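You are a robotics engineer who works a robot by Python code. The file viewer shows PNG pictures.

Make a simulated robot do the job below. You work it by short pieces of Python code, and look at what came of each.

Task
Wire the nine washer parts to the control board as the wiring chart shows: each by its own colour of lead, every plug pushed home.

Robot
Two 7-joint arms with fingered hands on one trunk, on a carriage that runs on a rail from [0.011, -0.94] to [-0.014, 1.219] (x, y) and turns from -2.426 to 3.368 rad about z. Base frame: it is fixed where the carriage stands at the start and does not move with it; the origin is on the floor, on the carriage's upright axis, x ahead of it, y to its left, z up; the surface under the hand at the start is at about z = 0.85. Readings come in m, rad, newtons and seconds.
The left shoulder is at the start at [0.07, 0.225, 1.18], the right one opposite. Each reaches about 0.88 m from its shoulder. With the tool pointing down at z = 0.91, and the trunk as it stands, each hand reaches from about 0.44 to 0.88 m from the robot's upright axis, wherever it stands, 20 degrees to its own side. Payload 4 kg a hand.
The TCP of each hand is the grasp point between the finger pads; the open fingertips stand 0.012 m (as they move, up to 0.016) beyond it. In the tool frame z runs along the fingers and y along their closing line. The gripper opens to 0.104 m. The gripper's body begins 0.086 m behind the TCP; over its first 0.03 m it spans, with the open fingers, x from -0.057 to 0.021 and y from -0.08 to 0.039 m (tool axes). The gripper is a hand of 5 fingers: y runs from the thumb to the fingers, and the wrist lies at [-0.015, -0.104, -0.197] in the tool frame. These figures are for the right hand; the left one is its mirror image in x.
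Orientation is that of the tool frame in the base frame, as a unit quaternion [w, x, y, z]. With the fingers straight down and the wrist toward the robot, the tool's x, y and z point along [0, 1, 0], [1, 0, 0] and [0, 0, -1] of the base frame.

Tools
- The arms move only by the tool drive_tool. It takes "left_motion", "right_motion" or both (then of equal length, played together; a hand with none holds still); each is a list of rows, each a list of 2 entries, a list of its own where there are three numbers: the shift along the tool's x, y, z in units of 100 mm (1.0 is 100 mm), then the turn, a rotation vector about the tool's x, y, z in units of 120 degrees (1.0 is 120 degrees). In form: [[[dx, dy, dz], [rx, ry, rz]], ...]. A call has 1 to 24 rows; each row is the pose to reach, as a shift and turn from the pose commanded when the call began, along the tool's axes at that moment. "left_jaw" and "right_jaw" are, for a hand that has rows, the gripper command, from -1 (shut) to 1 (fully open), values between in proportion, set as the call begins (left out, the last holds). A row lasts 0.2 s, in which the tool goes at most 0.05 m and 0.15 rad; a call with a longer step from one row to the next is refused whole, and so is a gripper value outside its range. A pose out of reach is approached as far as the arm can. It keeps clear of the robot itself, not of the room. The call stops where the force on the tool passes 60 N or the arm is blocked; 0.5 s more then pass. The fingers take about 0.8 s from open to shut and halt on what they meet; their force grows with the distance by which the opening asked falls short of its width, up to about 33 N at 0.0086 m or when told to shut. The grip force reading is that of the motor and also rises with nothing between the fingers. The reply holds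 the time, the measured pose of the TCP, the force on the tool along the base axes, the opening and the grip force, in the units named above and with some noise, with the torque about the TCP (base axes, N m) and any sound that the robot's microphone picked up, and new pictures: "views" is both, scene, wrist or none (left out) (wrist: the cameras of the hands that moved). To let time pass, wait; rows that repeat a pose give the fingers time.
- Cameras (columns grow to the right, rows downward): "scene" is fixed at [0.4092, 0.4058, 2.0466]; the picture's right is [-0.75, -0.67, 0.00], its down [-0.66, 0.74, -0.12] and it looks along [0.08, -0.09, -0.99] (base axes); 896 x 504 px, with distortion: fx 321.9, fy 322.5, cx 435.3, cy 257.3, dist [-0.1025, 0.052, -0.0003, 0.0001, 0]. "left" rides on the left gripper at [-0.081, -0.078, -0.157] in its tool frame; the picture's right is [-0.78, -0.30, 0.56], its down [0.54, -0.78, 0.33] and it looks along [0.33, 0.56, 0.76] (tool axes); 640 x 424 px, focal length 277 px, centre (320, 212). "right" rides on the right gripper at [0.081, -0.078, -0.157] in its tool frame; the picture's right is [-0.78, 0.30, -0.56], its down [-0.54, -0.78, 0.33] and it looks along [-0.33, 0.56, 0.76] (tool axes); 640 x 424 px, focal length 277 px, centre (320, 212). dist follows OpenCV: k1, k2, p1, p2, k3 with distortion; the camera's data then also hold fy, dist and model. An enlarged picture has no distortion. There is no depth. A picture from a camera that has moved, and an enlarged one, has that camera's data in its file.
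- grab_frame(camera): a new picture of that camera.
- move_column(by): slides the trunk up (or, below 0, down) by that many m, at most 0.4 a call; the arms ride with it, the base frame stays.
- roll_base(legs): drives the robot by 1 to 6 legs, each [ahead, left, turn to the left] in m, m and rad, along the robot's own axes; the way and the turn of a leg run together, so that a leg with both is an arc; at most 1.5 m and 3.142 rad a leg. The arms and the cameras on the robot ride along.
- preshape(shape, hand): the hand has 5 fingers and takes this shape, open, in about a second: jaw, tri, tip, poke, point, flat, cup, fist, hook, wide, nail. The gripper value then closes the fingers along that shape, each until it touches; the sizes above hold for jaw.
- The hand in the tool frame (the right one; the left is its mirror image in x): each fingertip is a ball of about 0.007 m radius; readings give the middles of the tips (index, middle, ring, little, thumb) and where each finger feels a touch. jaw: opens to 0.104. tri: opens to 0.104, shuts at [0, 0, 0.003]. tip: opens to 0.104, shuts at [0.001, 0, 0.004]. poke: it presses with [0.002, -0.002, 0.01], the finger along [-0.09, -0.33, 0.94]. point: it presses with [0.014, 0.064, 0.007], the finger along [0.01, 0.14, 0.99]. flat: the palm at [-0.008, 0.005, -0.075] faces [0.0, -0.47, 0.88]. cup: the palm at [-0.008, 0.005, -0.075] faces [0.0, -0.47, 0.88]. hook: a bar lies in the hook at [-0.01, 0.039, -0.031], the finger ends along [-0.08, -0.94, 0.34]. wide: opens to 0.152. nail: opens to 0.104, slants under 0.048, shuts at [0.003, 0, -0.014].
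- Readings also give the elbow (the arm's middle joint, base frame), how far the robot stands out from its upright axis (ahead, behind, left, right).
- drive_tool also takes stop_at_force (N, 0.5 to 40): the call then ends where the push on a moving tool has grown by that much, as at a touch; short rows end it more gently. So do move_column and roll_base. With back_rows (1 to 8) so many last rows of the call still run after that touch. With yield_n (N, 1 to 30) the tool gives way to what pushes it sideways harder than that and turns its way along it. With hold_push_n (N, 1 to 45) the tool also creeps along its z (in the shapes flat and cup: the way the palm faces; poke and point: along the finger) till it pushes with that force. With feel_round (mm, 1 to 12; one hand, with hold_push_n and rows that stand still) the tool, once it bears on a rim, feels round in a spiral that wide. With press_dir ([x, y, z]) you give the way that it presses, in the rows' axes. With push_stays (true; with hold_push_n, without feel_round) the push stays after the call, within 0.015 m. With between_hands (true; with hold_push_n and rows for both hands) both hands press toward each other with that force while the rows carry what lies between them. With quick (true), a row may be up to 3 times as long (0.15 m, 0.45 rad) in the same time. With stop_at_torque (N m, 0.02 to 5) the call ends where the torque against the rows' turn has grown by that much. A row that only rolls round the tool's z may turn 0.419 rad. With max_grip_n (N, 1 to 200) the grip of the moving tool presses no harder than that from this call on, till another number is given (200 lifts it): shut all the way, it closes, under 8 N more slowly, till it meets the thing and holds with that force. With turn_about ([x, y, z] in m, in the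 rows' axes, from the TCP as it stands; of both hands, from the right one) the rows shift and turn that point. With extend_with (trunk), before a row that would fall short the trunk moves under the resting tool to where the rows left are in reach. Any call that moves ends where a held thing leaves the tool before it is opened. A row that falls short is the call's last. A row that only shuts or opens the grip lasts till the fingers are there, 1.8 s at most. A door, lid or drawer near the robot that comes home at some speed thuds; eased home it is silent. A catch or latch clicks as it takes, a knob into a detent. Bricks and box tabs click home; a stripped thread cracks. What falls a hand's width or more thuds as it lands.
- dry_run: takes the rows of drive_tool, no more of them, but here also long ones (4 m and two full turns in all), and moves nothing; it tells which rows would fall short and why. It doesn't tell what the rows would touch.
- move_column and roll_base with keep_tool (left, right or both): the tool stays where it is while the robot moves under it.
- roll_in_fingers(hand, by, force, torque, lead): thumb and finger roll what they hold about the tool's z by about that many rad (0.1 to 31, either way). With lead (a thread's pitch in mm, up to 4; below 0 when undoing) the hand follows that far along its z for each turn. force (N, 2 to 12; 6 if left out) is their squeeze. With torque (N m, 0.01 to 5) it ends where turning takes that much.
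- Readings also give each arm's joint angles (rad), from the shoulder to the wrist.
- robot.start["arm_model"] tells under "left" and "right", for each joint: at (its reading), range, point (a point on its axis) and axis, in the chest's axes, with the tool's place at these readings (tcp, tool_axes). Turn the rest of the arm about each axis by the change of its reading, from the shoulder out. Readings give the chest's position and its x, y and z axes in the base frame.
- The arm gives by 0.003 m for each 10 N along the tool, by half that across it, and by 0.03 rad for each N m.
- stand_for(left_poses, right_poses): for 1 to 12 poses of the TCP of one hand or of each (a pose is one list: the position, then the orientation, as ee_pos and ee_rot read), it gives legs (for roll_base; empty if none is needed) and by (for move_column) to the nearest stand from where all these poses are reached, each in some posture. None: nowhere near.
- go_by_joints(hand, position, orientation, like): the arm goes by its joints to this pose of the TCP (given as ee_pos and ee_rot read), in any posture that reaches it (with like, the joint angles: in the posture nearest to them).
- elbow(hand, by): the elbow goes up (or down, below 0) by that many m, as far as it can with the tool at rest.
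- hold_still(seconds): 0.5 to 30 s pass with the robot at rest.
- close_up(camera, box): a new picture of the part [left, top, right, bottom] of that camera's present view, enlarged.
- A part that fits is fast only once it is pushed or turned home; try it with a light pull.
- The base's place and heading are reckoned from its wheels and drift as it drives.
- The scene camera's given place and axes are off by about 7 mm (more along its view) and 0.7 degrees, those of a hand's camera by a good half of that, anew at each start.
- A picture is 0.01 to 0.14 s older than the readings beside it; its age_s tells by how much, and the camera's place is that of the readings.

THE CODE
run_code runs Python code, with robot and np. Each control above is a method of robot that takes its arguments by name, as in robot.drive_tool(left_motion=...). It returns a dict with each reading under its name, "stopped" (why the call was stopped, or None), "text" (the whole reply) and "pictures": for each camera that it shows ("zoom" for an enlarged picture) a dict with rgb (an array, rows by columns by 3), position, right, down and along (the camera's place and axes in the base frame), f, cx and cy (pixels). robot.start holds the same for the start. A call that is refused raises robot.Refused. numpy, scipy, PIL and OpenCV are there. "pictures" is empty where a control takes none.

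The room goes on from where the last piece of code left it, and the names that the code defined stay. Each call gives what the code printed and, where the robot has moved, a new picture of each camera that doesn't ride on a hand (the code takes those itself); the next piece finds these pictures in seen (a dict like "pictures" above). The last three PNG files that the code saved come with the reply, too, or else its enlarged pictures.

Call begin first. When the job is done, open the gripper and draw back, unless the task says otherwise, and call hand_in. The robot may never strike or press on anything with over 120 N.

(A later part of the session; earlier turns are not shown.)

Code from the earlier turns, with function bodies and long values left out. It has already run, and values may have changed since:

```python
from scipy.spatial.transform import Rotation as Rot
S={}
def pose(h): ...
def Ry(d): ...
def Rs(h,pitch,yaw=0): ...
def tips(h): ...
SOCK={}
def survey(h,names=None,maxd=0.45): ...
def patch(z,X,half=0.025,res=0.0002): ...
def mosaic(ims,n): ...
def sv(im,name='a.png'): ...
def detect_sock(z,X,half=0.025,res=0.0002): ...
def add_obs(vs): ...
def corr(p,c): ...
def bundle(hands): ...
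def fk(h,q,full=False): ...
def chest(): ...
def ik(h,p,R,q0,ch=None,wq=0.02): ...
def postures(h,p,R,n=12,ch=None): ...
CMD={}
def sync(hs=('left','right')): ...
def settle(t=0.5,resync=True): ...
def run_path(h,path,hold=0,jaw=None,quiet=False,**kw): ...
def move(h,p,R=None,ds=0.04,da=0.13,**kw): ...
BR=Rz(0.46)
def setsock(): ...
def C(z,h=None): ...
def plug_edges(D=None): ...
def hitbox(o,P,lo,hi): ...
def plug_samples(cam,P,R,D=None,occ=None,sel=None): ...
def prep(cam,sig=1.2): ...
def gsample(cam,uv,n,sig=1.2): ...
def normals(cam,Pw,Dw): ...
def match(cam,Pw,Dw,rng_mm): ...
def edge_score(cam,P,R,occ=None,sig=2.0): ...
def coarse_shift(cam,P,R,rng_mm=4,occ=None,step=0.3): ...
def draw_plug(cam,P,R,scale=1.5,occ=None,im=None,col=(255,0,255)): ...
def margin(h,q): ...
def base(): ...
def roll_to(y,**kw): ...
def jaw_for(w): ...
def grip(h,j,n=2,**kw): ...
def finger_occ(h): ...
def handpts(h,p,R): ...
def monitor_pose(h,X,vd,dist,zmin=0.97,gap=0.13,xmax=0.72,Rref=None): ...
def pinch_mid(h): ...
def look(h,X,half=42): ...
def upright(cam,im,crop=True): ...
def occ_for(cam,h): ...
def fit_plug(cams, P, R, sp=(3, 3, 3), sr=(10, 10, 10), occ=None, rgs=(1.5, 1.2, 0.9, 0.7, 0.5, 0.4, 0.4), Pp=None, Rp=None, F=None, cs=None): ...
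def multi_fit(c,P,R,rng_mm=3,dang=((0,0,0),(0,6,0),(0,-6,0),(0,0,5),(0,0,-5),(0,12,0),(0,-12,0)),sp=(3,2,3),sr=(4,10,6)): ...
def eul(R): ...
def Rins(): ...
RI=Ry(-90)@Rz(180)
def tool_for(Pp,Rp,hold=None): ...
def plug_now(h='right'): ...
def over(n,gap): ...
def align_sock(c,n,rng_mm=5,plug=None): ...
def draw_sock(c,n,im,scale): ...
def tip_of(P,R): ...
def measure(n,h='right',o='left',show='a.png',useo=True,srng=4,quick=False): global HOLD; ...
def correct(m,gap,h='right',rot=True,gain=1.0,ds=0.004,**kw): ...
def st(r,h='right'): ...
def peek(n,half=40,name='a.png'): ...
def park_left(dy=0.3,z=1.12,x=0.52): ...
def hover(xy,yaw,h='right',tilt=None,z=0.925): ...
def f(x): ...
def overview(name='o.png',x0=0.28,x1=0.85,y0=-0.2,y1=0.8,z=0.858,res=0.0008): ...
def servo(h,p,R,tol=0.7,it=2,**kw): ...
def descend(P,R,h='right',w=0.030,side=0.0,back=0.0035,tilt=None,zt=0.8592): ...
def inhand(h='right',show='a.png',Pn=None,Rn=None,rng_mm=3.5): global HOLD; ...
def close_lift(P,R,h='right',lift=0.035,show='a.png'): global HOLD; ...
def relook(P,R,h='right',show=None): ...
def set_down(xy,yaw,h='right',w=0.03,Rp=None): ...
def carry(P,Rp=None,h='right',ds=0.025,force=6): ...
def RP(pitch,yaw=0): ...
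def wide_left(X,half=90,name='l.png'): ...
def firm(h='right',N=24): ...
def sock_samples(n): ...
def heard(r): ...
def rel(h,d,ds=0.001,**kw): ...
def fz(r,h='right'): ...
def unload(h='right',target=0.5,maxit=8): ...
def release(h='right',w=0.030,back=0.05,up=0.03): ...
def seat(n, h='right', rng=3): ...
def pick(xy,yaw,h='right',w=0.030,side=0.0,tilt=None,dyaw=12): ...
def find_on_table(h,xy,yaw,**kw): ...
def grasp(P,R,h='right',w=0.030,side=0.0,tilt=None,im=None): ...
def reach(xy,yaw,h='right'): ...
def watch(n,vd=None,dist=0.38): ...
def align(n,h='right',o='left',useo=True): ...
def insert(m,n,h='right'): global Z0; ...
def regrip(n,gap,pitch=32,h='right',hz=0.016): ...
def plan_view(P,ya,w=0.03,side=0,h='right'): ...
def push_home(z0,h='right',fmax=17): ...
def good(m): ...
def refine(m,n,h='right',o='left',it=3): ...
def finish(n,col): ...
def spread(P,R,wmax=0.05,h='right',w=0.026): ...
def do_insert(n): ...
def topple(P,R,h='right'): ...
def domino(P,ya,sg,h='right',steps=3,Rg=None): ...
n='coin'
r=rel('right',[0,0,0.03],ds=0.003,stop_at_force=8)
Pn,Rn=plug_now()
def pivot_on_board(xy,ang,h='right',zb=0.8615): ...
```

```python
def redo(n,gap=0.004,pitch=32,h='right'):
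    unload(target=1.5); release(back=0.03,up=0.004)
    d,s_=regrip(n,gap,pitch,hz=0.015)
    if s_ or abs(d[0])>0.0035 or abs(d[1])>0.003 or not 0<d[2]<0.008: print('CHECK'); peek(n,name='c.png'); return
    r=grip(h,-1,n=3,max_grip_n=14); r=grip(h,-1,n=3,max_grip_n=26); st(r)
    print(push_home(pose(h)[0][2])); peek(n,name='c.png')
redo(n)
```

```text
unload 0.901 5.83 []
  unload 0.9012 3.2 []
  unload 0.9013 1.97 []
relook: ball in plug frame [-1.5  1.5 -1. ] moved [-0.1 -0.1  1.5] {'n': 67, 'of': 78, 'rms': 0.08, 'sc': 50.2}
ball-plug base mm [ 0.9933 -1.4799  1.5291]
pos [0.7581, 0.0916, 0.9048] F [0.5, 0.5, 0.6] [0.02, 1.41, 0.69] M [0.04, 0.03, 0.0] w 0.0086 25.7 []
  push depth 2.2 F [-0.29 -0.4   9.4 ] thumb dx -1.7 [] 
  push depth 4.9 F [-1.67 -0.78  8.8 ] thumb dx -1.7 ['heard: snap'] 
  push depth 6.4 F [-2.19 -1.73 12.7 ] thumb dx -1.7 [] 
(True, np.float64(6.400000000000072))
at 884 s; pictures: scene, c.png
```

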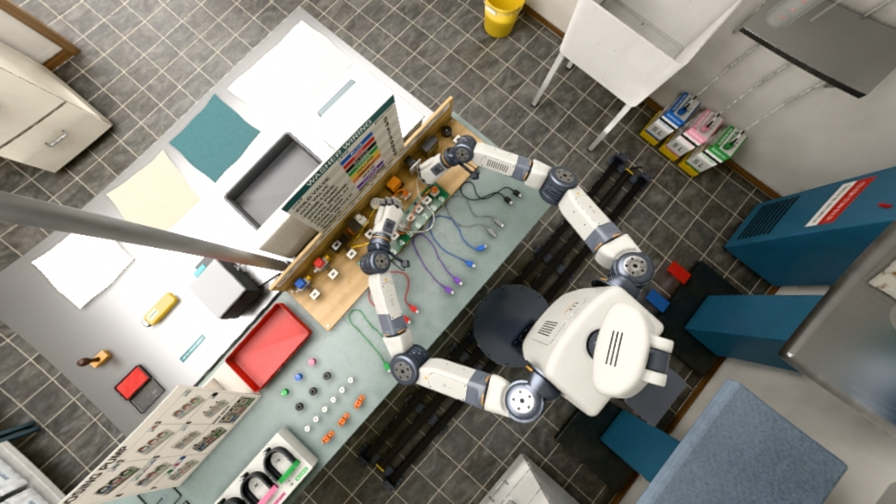

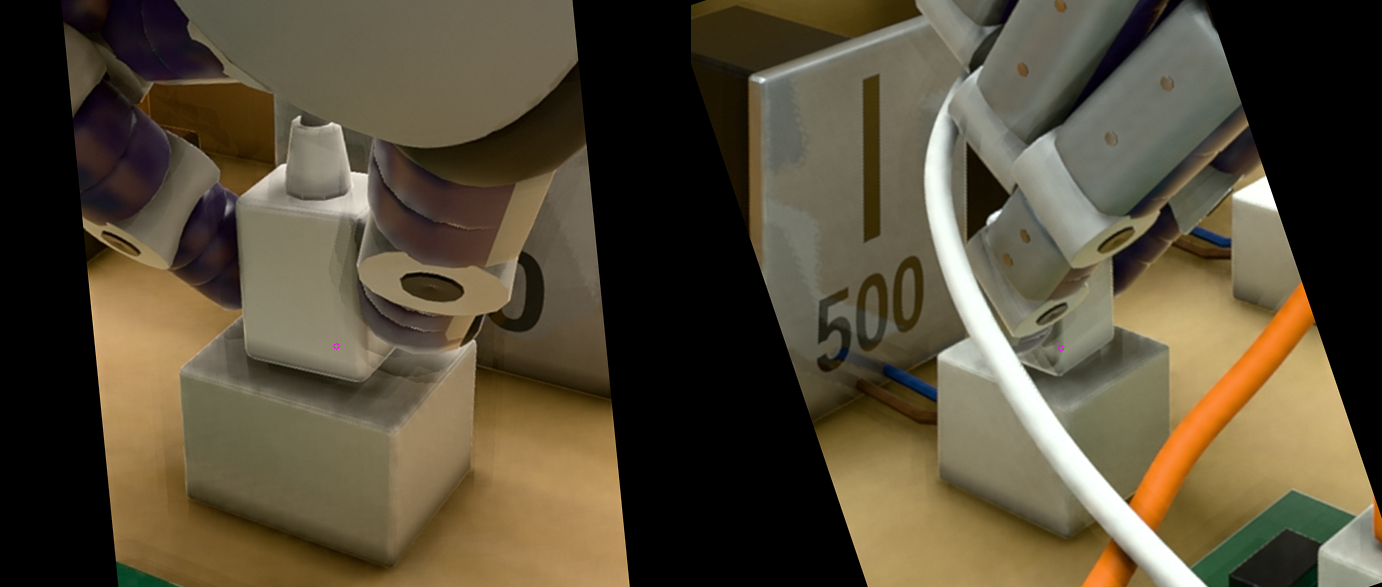

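```python
finish('coin','white'); seat('p9','left'); seat('heater','left')
move('right',[0.60,-0.05,1.08],Rs('right',25)); wide_left(SOCK['p8']+[0.02,0,0.02],90)
park_left(); settle(); overview()
```

```text
unload 0.8988 7.12 []
  unload 0.8995 3.24 []
  unload 0.8996 2.07 []
coin seat: plug offset mm [-0.3  0.4  0.6] {'n': 69, 'of': 79, 'rms': 0.103, 'sc': 44.6} 0.17
coin seat: plug offset mm [0.1 0.1 0.2] {'n': 58, 'of': 69, 'rms': 0.098, 'sc': 37.2} 0.14
p9 seat: plug offset mm [-0.4 -0.2  0.4] {'n': 61, 'of': 62, 'rms': 0.076, 'sc': 45.5} 0.11
heater seat: plug offset mm [0.1 0.  0.7] {'n': 58, 'of': 68, 'rms': 0.093, 'sc': 42.1} 0.15
at 900 s; pictures: scene, a.png, l.png, o.png
```

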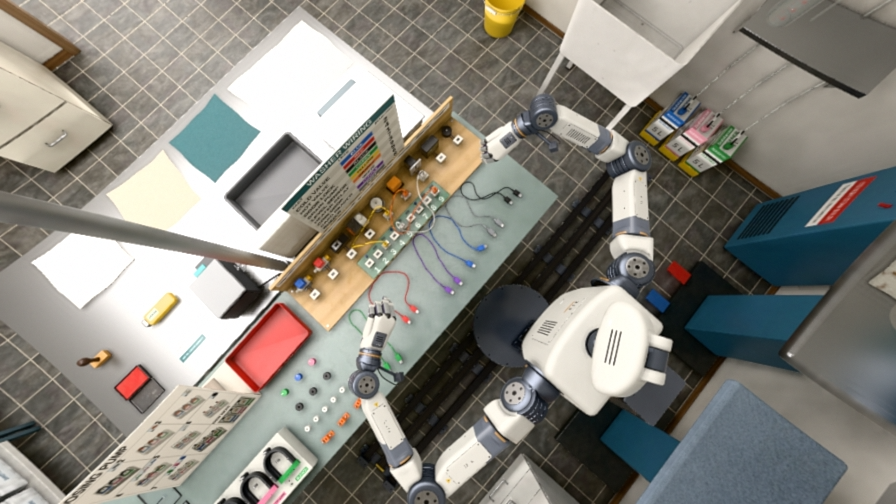

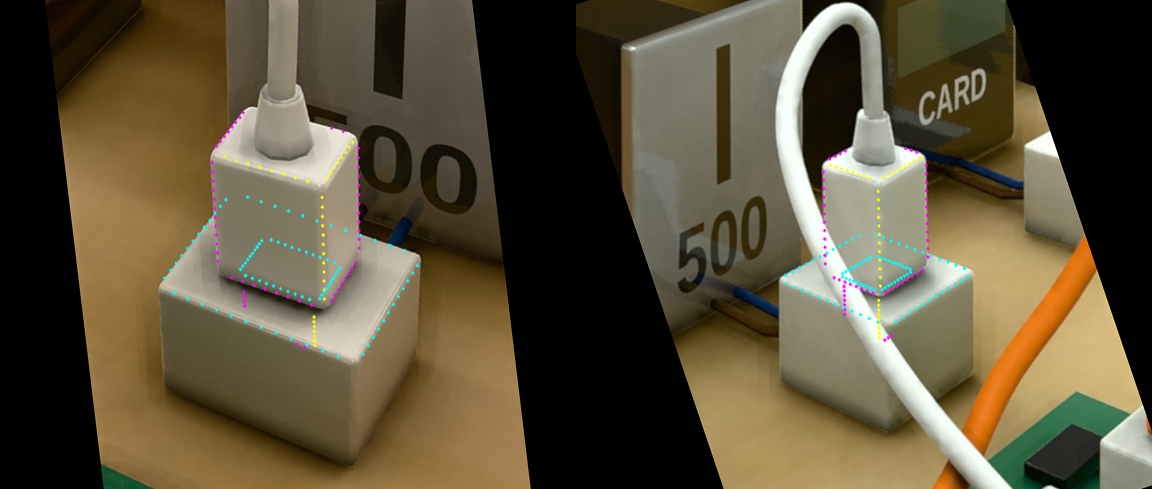

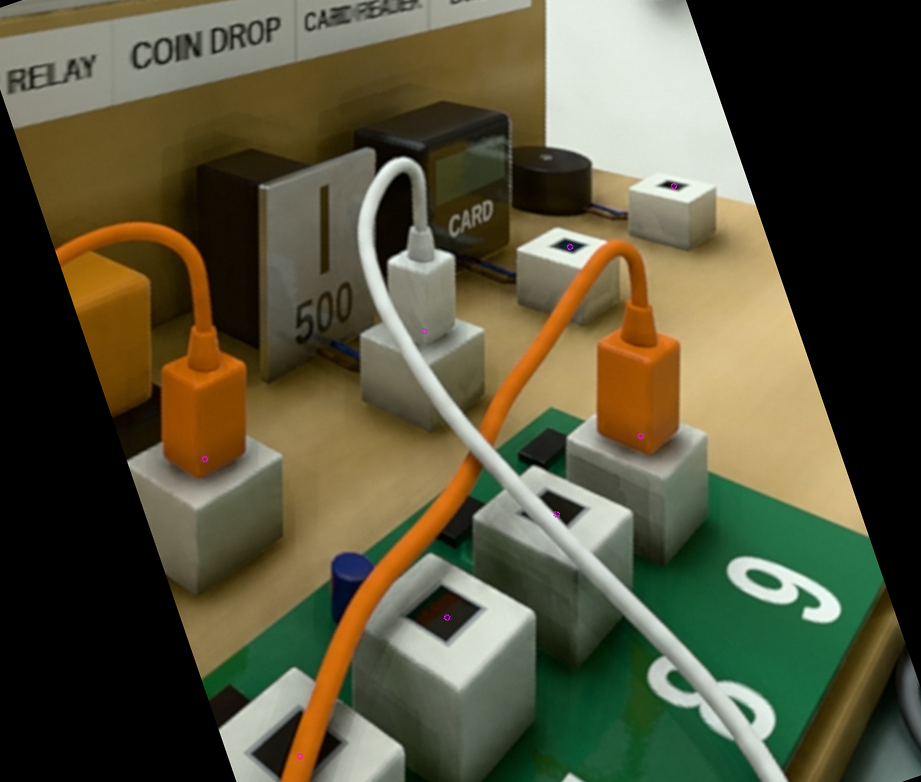

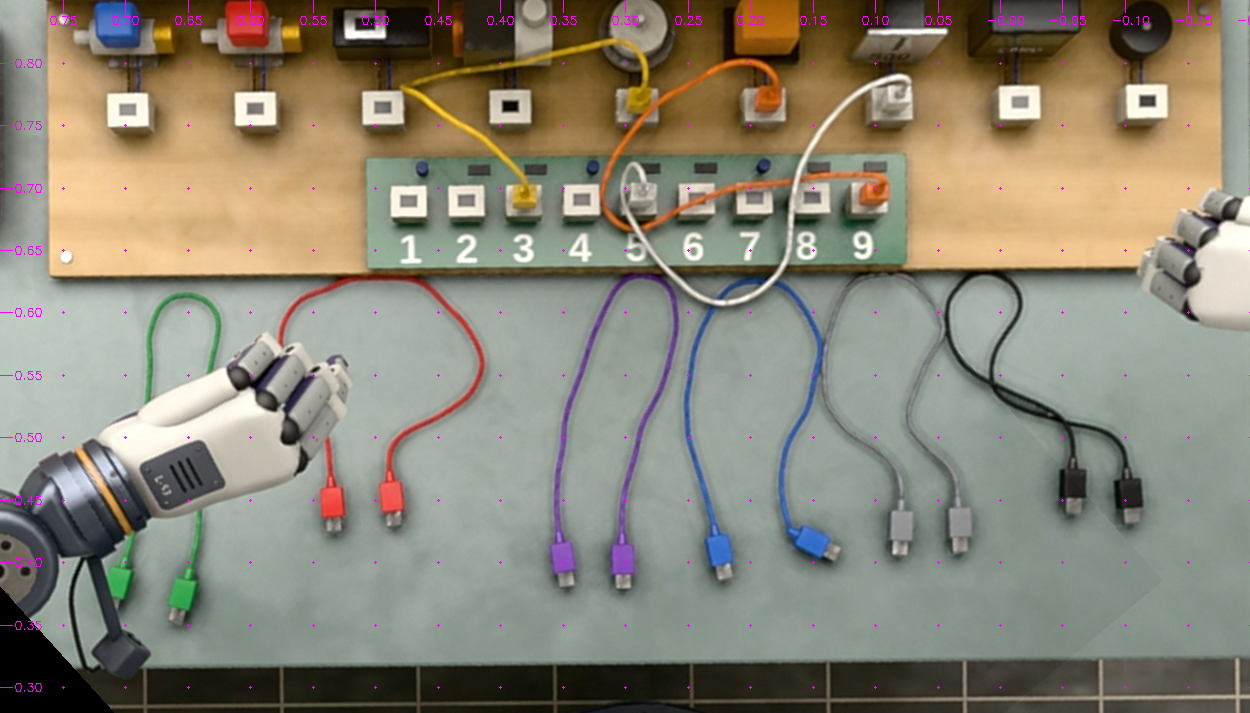

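```python
park_left(dy=0.27,x=0.45,z=1.15); move('right',[0.50,0.12,1.08],Rs('right',0)); roll_to(0.66)
ok=pick([0.373,0.653],-15); print(ok)
if ok:
    carry([0.385,0.64,0.96],force=None); carry([0.40,0.42,0.95],RP(0,15),force=None); Pn=set_down([0.40,0.415],15); print(Pn)
    move('right',[0.42,0.55,1.08],Rs('right',-10)); settle(); overview(y0=0.1,y1=0.9)
```

```text
plug [0.3702 0.6559 0.856 ] yaw -14.7 [165.3   1.1  -0.2] {'n': 108, 'of': 111, 'rms': 0.073, 'sc': 72.4} 0.114
ball mid - plug (along back, side, up) mm [ 2.6 -0.   4.8] ballz 0.8608 True touch [4] [0.6, 0.0, 2.9]
relook: ball in plug frame [-1.4 -1.3  5.1] moved [ 0.9 -1.6 -0.3] {'n': 94, 'of': 108, 'rms': 0.091, 'sc': 59.7}
in hand: ball in plug frame mm [-2.4  0.7  4.6] axis in tool [0.779 0.011 0.627] wide [ 0.024 -1.    -0.011] {'n': 81, 'of': 88, 'rms': 0.088, 'sc': 55.4} w 0.011 11.1
True
[0.399  0.415  0.8551]
at 936 s; pictures: scene, b.png, o.png
```

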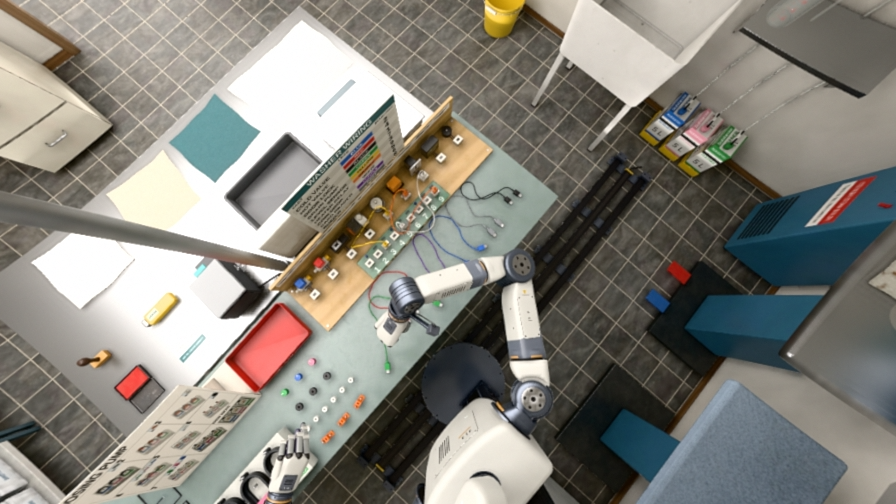

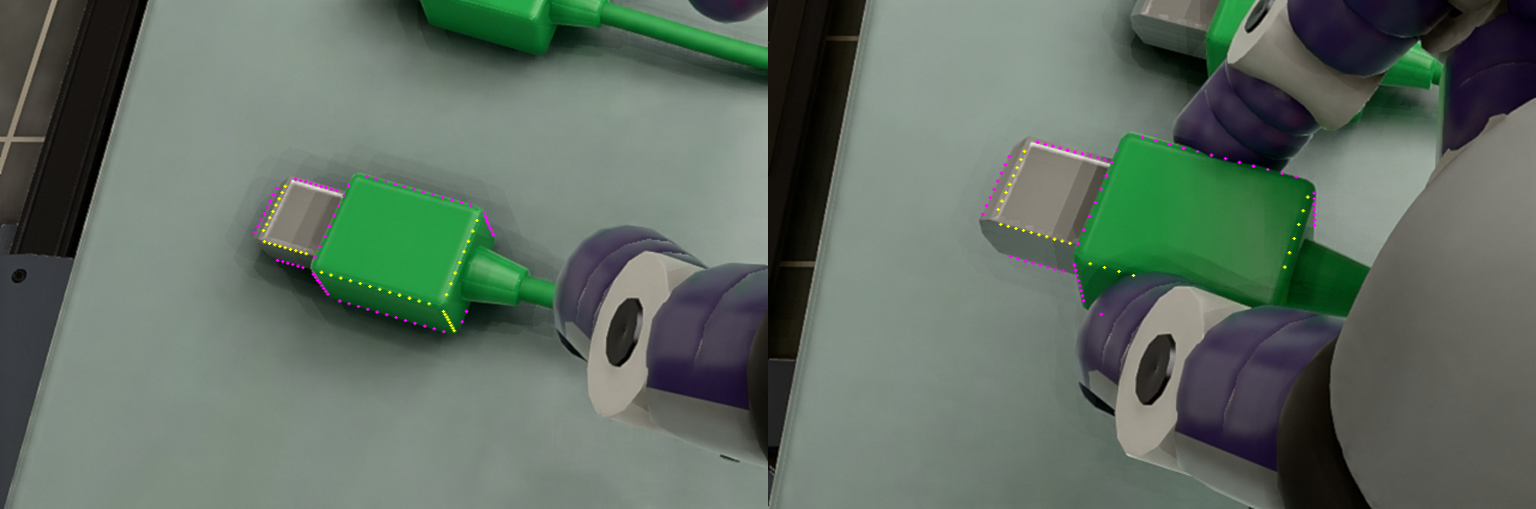

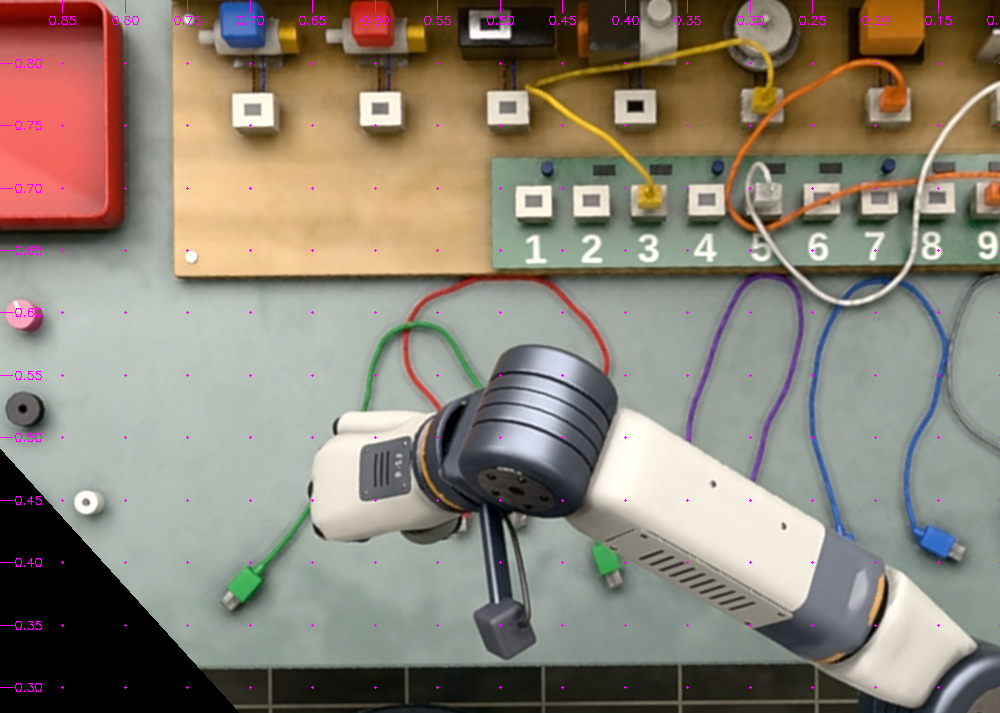

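```python
ok=pick([0.383,0.706],-40); print(ok)
if ok:
    carry([0.41,0.68,0.98],RP(10,-30),force=None); carry([0.60,0.60,1.02],RP(80,0),force=None); carry([0.68,0.58,0.96],BR@RI,force=None); settle(); inhand(show=None)
    pivot_on_board([0.68,0.58],22)
    overview(y0=0.1,y1=0.9)
```

```text
plug [0.3799 0.704  0.8557] yaw -41.5 [138.5   1.3  -0.7] {'n': 93, 'of': 107, 'rms': 0.103, 'sc': 61.7} 0.107
ball mid - plug (along back, side, up) mm [ 1.9 -0.   4.6] ballz 0.8603 True touch [] [0.0, 0.1, 0.5]
relook: ball in plug frame [-5.2 -0.1  4.1] moved [-2.5  2.   0.3] {'n': 104, 'of': 111, 'rms': 0.103, 'sc': 64.0}
relook: ball in plug frame [-2.8  2.   3.8] moved [ 1.5 -0.3 -0. ] {'n': 108, 'of': 116, 'rms': 0.096, 'sc': 67.4}
in hand: ball in plug frame mm [-1.5  2.1  4.2] axis in tool [ 0.778 -0.036  0.627] wide [-0.025 -0.999 -0.026] {'n': 80, 'of': 90, 'rms': 0.09, 'sc': 55.7} w 0.0128 10.5
True
in hand: ball in plug frame mm [-1.8  2.3  3.9] axis in tool [ 0.79  -0.024  0.612] wide [-0.024 -1.    -0.008] {'n': 76, 'of': 92, 'rms': 0.072, 'sc': 60.8} w 0.0132 11.3
pos [0.673, 0.582, 0.889] F [0.1, 0.4, 0.7] None M [0.02, -0.05, -0.03] w 0.013 6.3 []
[0.679  0.5819 0.8592]
pos [0.6726, 0.5819, 0.8885] F [-0.6, -0.3, 2.1] [-0.36, 0.07, 1.85] M [0.01, -0.02, 0.01] w 0.0119 4.7 []
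pos [0.6743, 0.582, 0.8897] F [1.3, 0.6, 2.1] [0.62, 0.19, 2.55] M [0.0, -0.05, 0.01] w 0.0112 11.0 []
in hand: ball in plug frame mm [-1.9  0.9  5.2] axis in tool [ 0.598 -0.126  0.791] wide [-0.13 -0.99 -0.06] {'n': 65, 'of': 86, 'rms': 0.082, 'sc': 53.1} w 0.0094 11.1
at 977 s; pictures: scene, b.png, o.png
```

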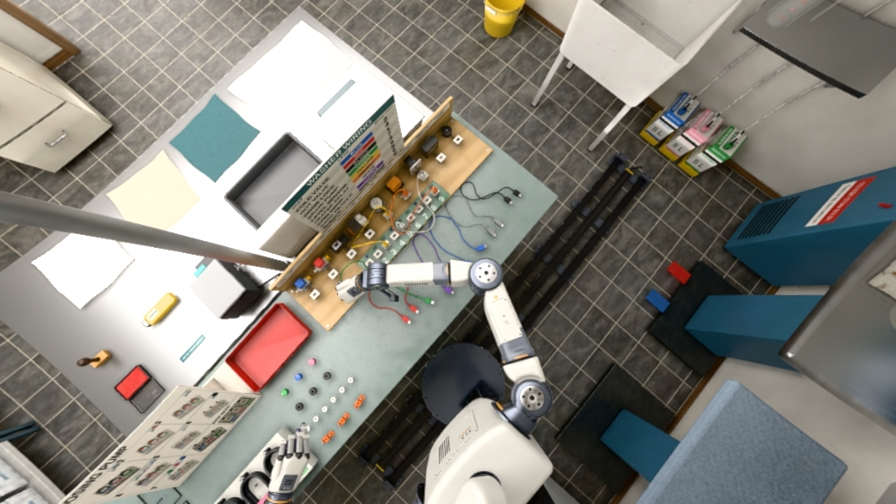

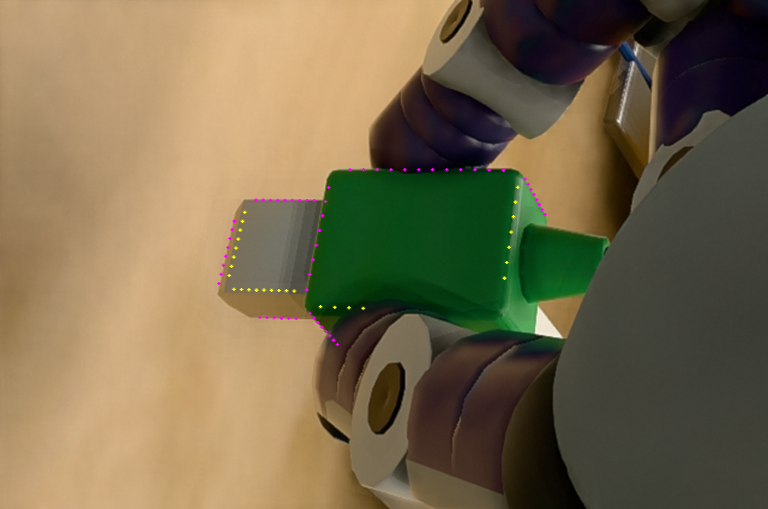

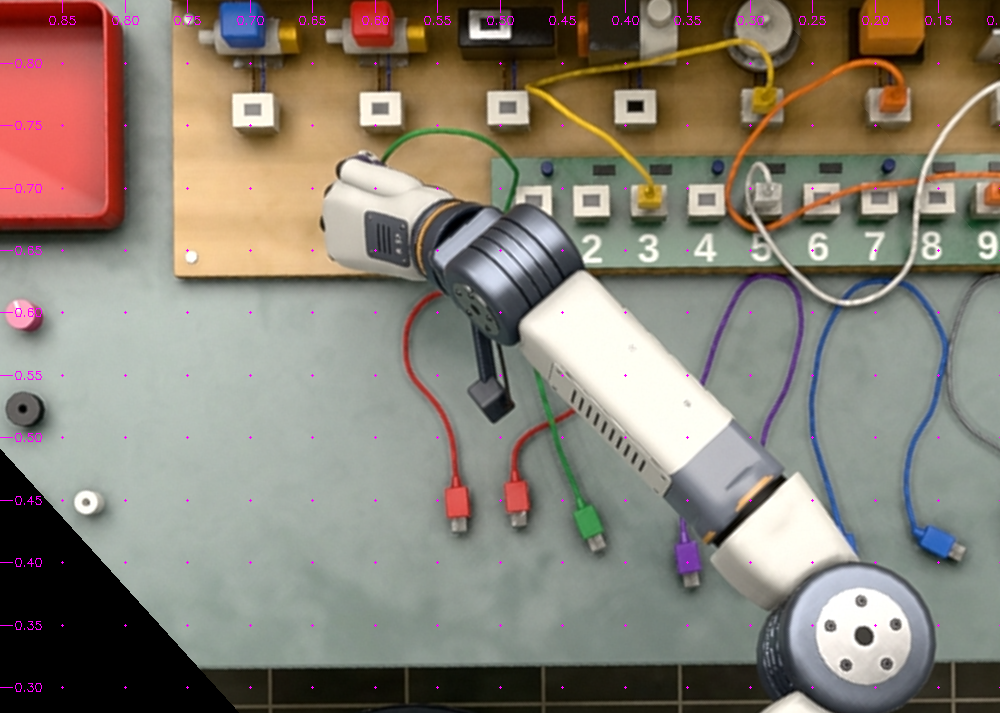

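```python
carry([0.66,0.56,1.02],BR@RI,force=None); roll_to(0.50)
n='drain'; carry(over(n,0.11),BR@RI,force=None); carry(over(n,0.05),BR@RI,force=4)
watch(n); overview(y0=0.0,y1=0.8); wide_left(SOCK[n]+[-0.02,0.0,0.03],90)
```

```text
monitor (0, -30, 40) [0.7306 0.5771 1.0256] [ 1.28  0.64 -1.33  1.25 -0.75  0.48  1.42]
at 991 s; pictures: scene, o.png, l.png
```

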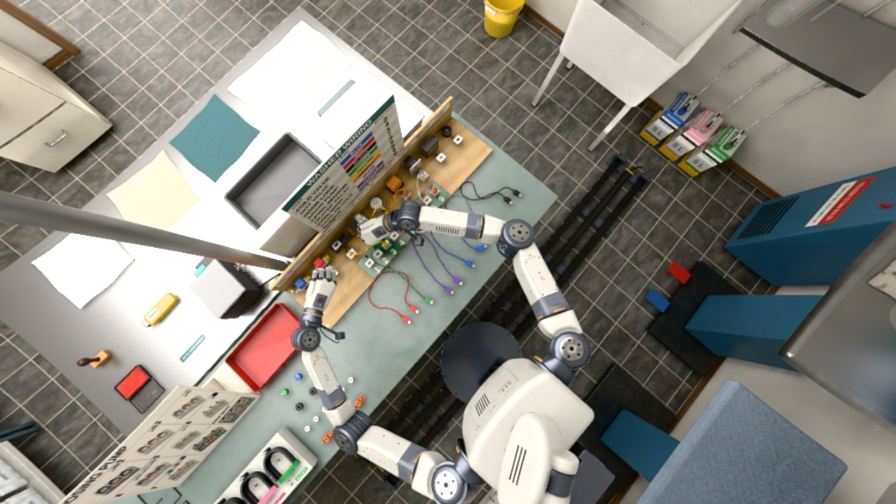

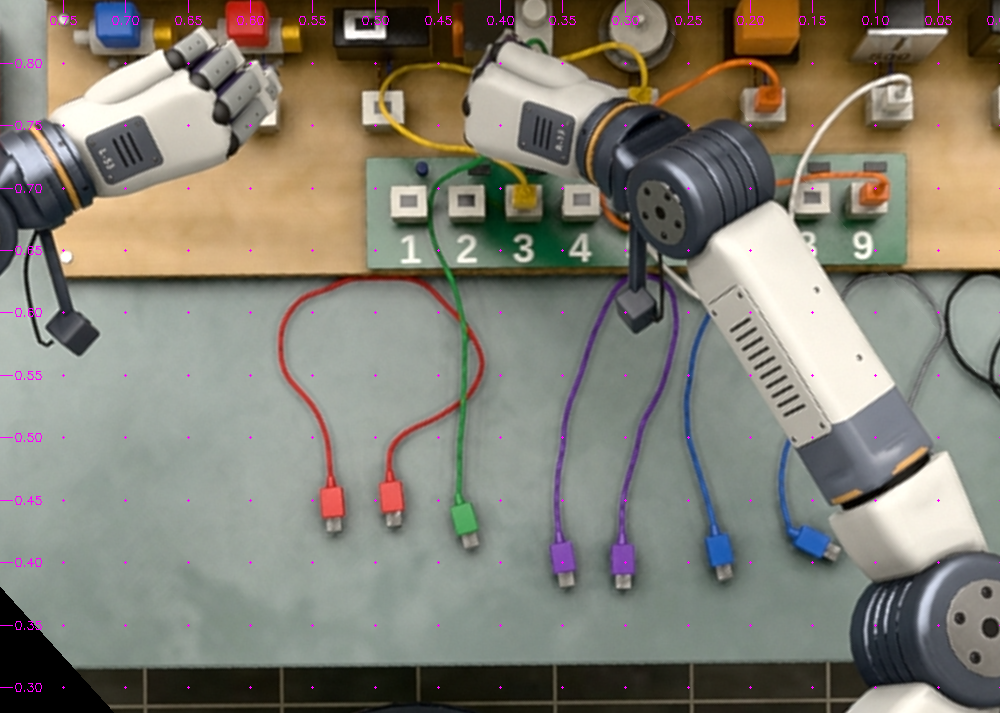

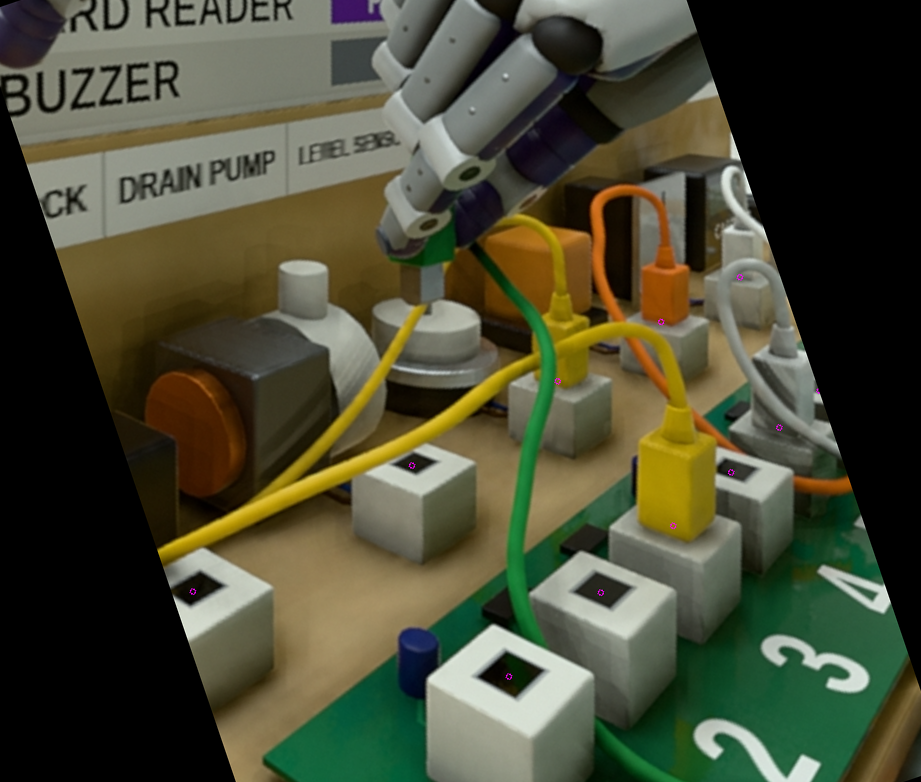

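```python
m=align(n); m=refine(m,n); print(good(m),S['right_wrist_force'])
```

```text
in hand: ball in plug frame mm [-1.9  1.6  3.1] axis in tool [ 0.635 -0.068  0.77 ] wide [-0.052 -0.998 -0.045] {'n': 66, 'of': 79, 'rms': 0.1, 'sc': 44.5} w 0.0091 10.8
drain tip off mm [-2.   -3.23 13.99] ang [ 0.8  1.3 -0.8] {'n': 102, 'of': 120, 'rms': 0.091, 'sc': 72.9, 't': np.float64(-0.5)} sock [([-1.0, 1.0, -0.5], 0.22), ([-0.2, -0.3, 0.8], 0.18)]
drain tip off mm [-1.17  2.2   4.94] ang [-0.2 -0.1  0.4] {'n': 109, 'of': 126, 'rms': 0.085, 'sc': 77.7, 't': np.float64(0.0)} sock [([-0.4, 0.3, -0.3], 0.19), ([-0.5, -0.6, 0.8], 0.18)]
drain tip off mm [0.28 0.03 4.7 ] ang [-0.   0.6  0.1] {'n': 111, 'of': 120, 'rms': 0.09, 'sc': 77.4, 't': np.float64(0.0)} sock [([-0.8, 0.4, -1.0], 0.19), ([-0.3, -0.4, 0.9], 0.18)]
True [-0.4, 0.3, -0.4]
at 1002 s; pictures: scene, b.png, a.png
```

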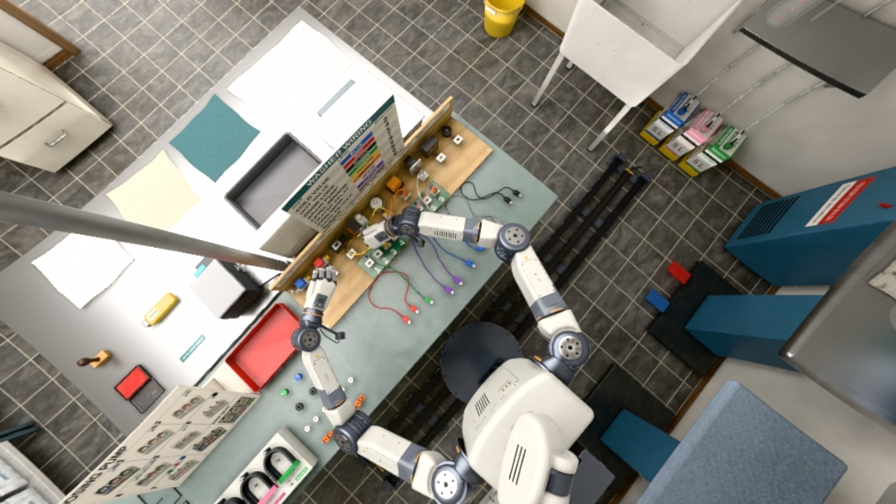

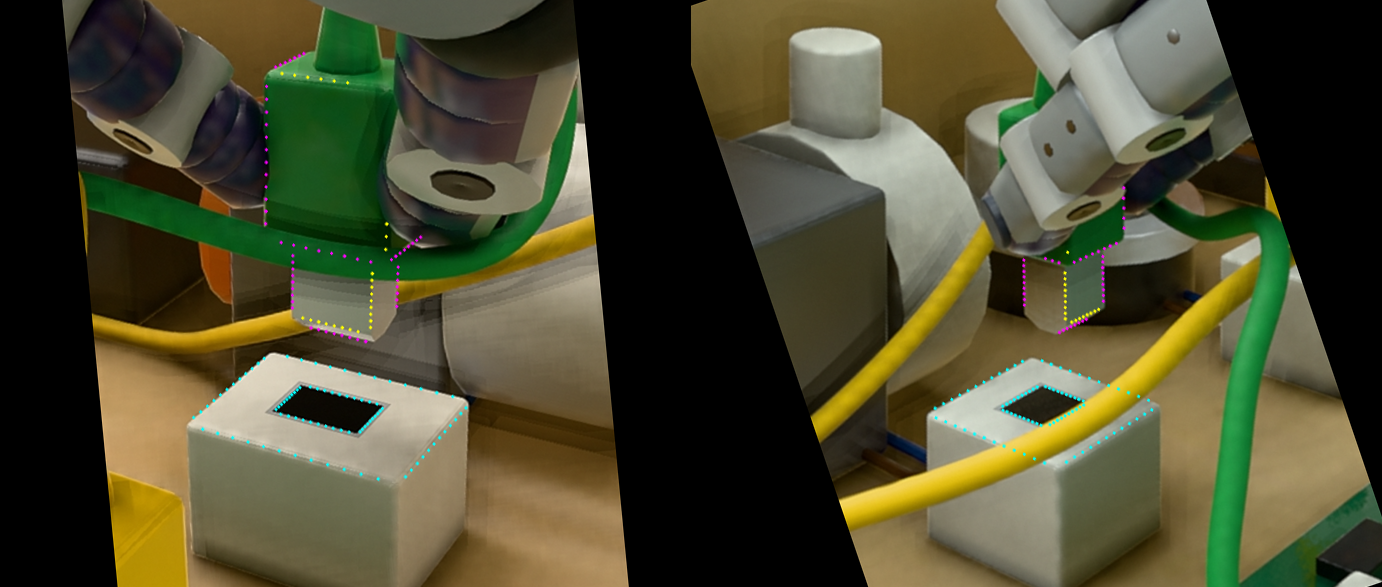

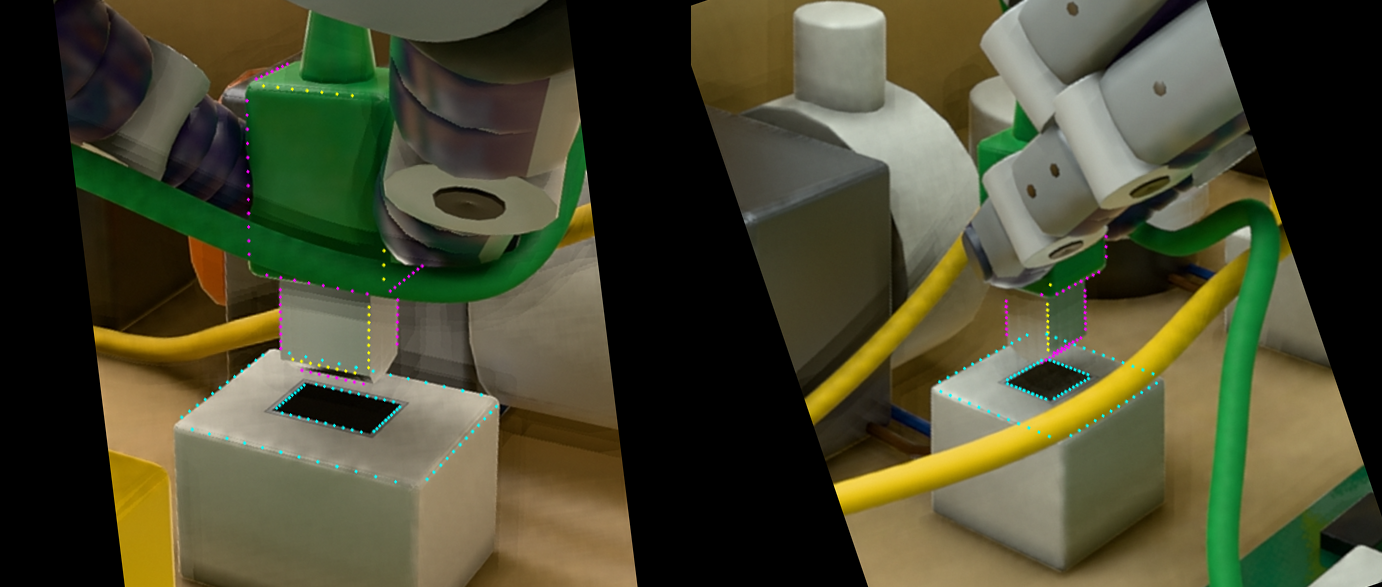

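```python
print(insert(m,n)); peek(n,name='c.png');
```

```text
pos [0.7526, 0.3959, 0.9062] F [-0.7, 1.3, 1.8] None M [0.03, 0.0, -0.01] w 0.0059 23.6 []
entered 5.1
  push depth 8.7 F [-1.49  1.76  8.19] thumb dx -4.5 [] 
(False, np.float64(8.700000000000042))
at 1011 s; pictures: scene, c.png
```

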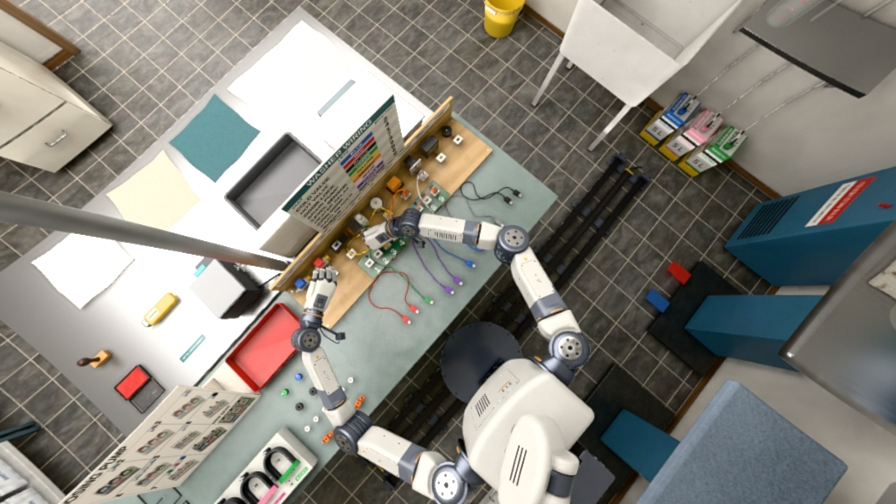

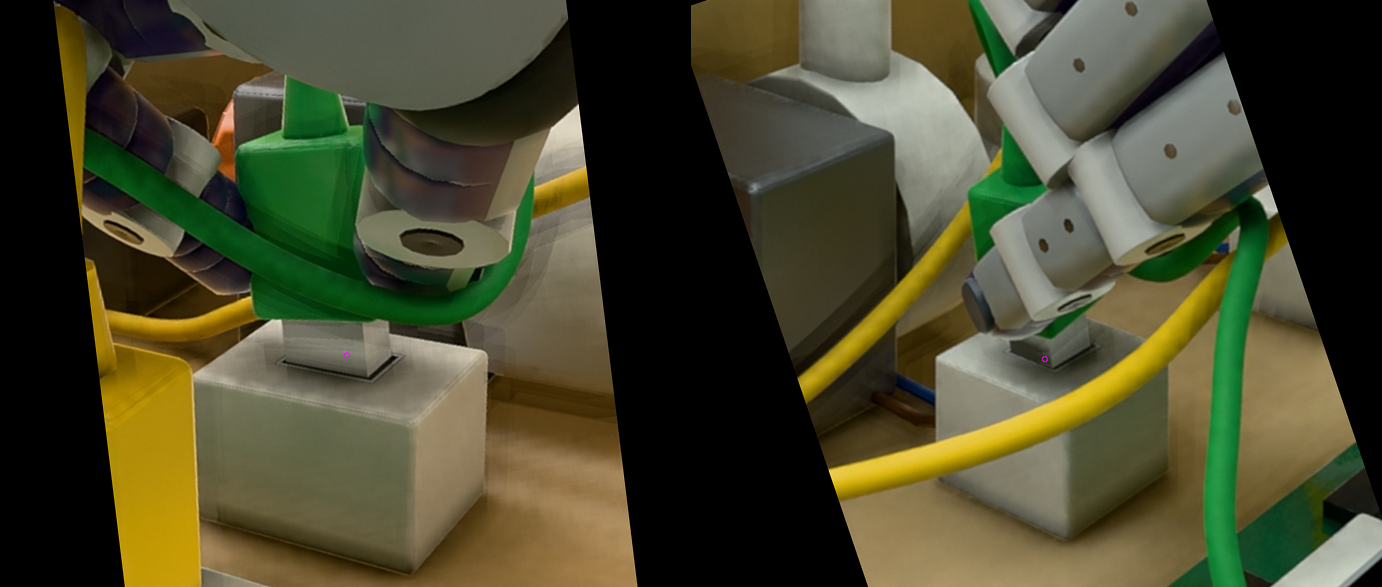

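```python
redo(n,gap=0.006,pitch=30)
```

```text
unload 0.904 3.03 []
  unload 0.904 2.62 []
  unload 0.9043 1.32 []
relook: ball in plug frame [-2.2  2.   2. ] moved [ 1.6  0.3 -0.1] {'n': 59, 'of': 76, 'rms': 0.089, 'sc': 39.8}
ball-plug base mm [-2.0689 -1.974   2.1193]
pos [0.7548, 0.3923, 0.9051] F [0.2, 1.4, 0.8] [0.18, 0.71, 0.08] M [0.03, 0.01, 0.02] w 0.0084 25.8 []
  push depth 0.8 F [-0.46  1.33  5.4 ] thumb dx 0.7 [] 
  push depth 1.7 F [-1.32  0.39  9.66] thumb dx -0.1 [] 
  push depth 7.0 F [-0.8   0.28  9.06] thumb dx -0.1 ['heard: snap'] 
  push depth 7.2 F [-1.85 -0.33 13.32] thumb dx -0.1 [] 
(True, np.float64(7.199999999999984))
at 1035 s; pictures: scene, c.png
```

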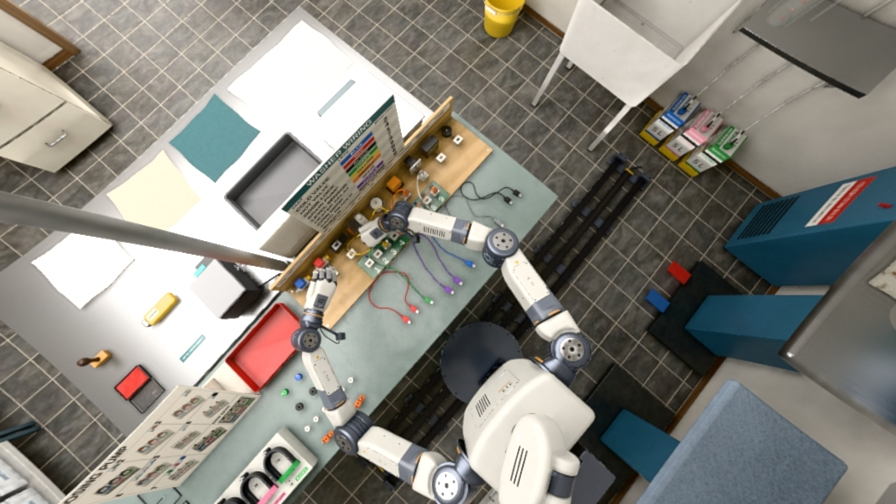

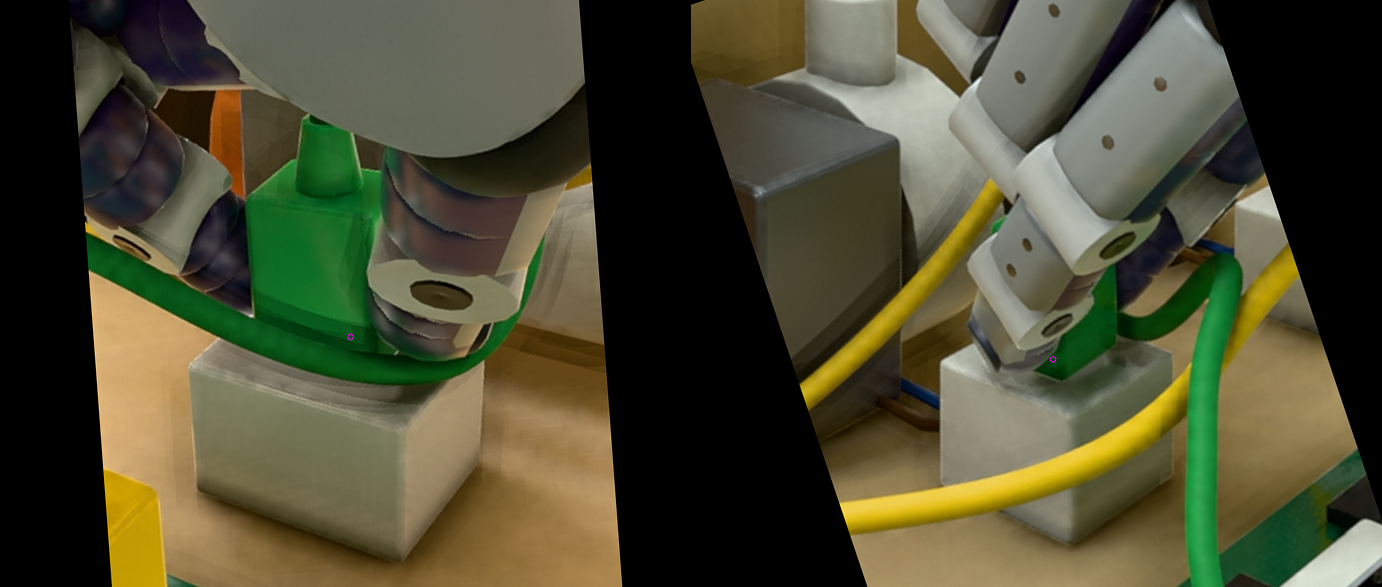

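```python
finish('drain','green'); park_left(); 
ok=pick([0.434,0.428],12); print(ok)
```

```text
unload 0.8988 7.04 []
  unload 0.8991 3.19 []
  unload 0.8992 1.84 []
drain seat: plug offset mm [ 0.1 -0.3  0.3] {'n': 56, 'of': 66, 'rms': 0.096, 'sc': 38.1} 0.12
drain seat: plug offset mm [-0.1 -0.1  0.7] {'n': 67, 'of': 74, 'rms': 0.08, 'sc': 44.2} 0.14
plug [0.4327 0.4284 0.8557] yaw 15.0 [-165.     0.6   -0.5] {'n': 102, 'of': 109, 'rms': 0.075, 'sc': 70.3} 0.133
ball mid - plug (along back, side, up) mm [ 4.5 -1.8  5.4] ballz 0.8611 True touch [0, 4] [-0.9, -0.6, -0.3]
relook: ball in plug frame [-5.7 -0.2  3.5] moved [-0.6 -2.1  1.8] {'n': 82, 'of': 92, 'rms': 0.076, 'sc': 57.4}
STOPPED stopped in row 2 (right hand): the held thing left the tool; the commanded pose is now the measured one
relook: ball in plug frame [-0.4 -0.2  2.4] moved [ 1.4 -0.1 -0.7] {'n': 101, 'of': 109, 'rms': 0.075, 'sc': 66.9}
relook: ball in plug frame [-1.9 -0.8  2.8] moved [-0.1 -0.  -0.2] {'n': 98, 'of': 109, 'rms': 0.075, 'sc': 66.1}
in hand: ball in plug frame mm [-1.8  1.   5.9] axis in tool [ 0.774 -0.031  0.632] wide [-0.012 -0.999 -0.034] {'n': 77, 'of': 87, 'rms': 0.083, 'sc': 56.0} w 0.0143 10.9
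True
at 1072 s; pictures: scene, a.png, b.png
```

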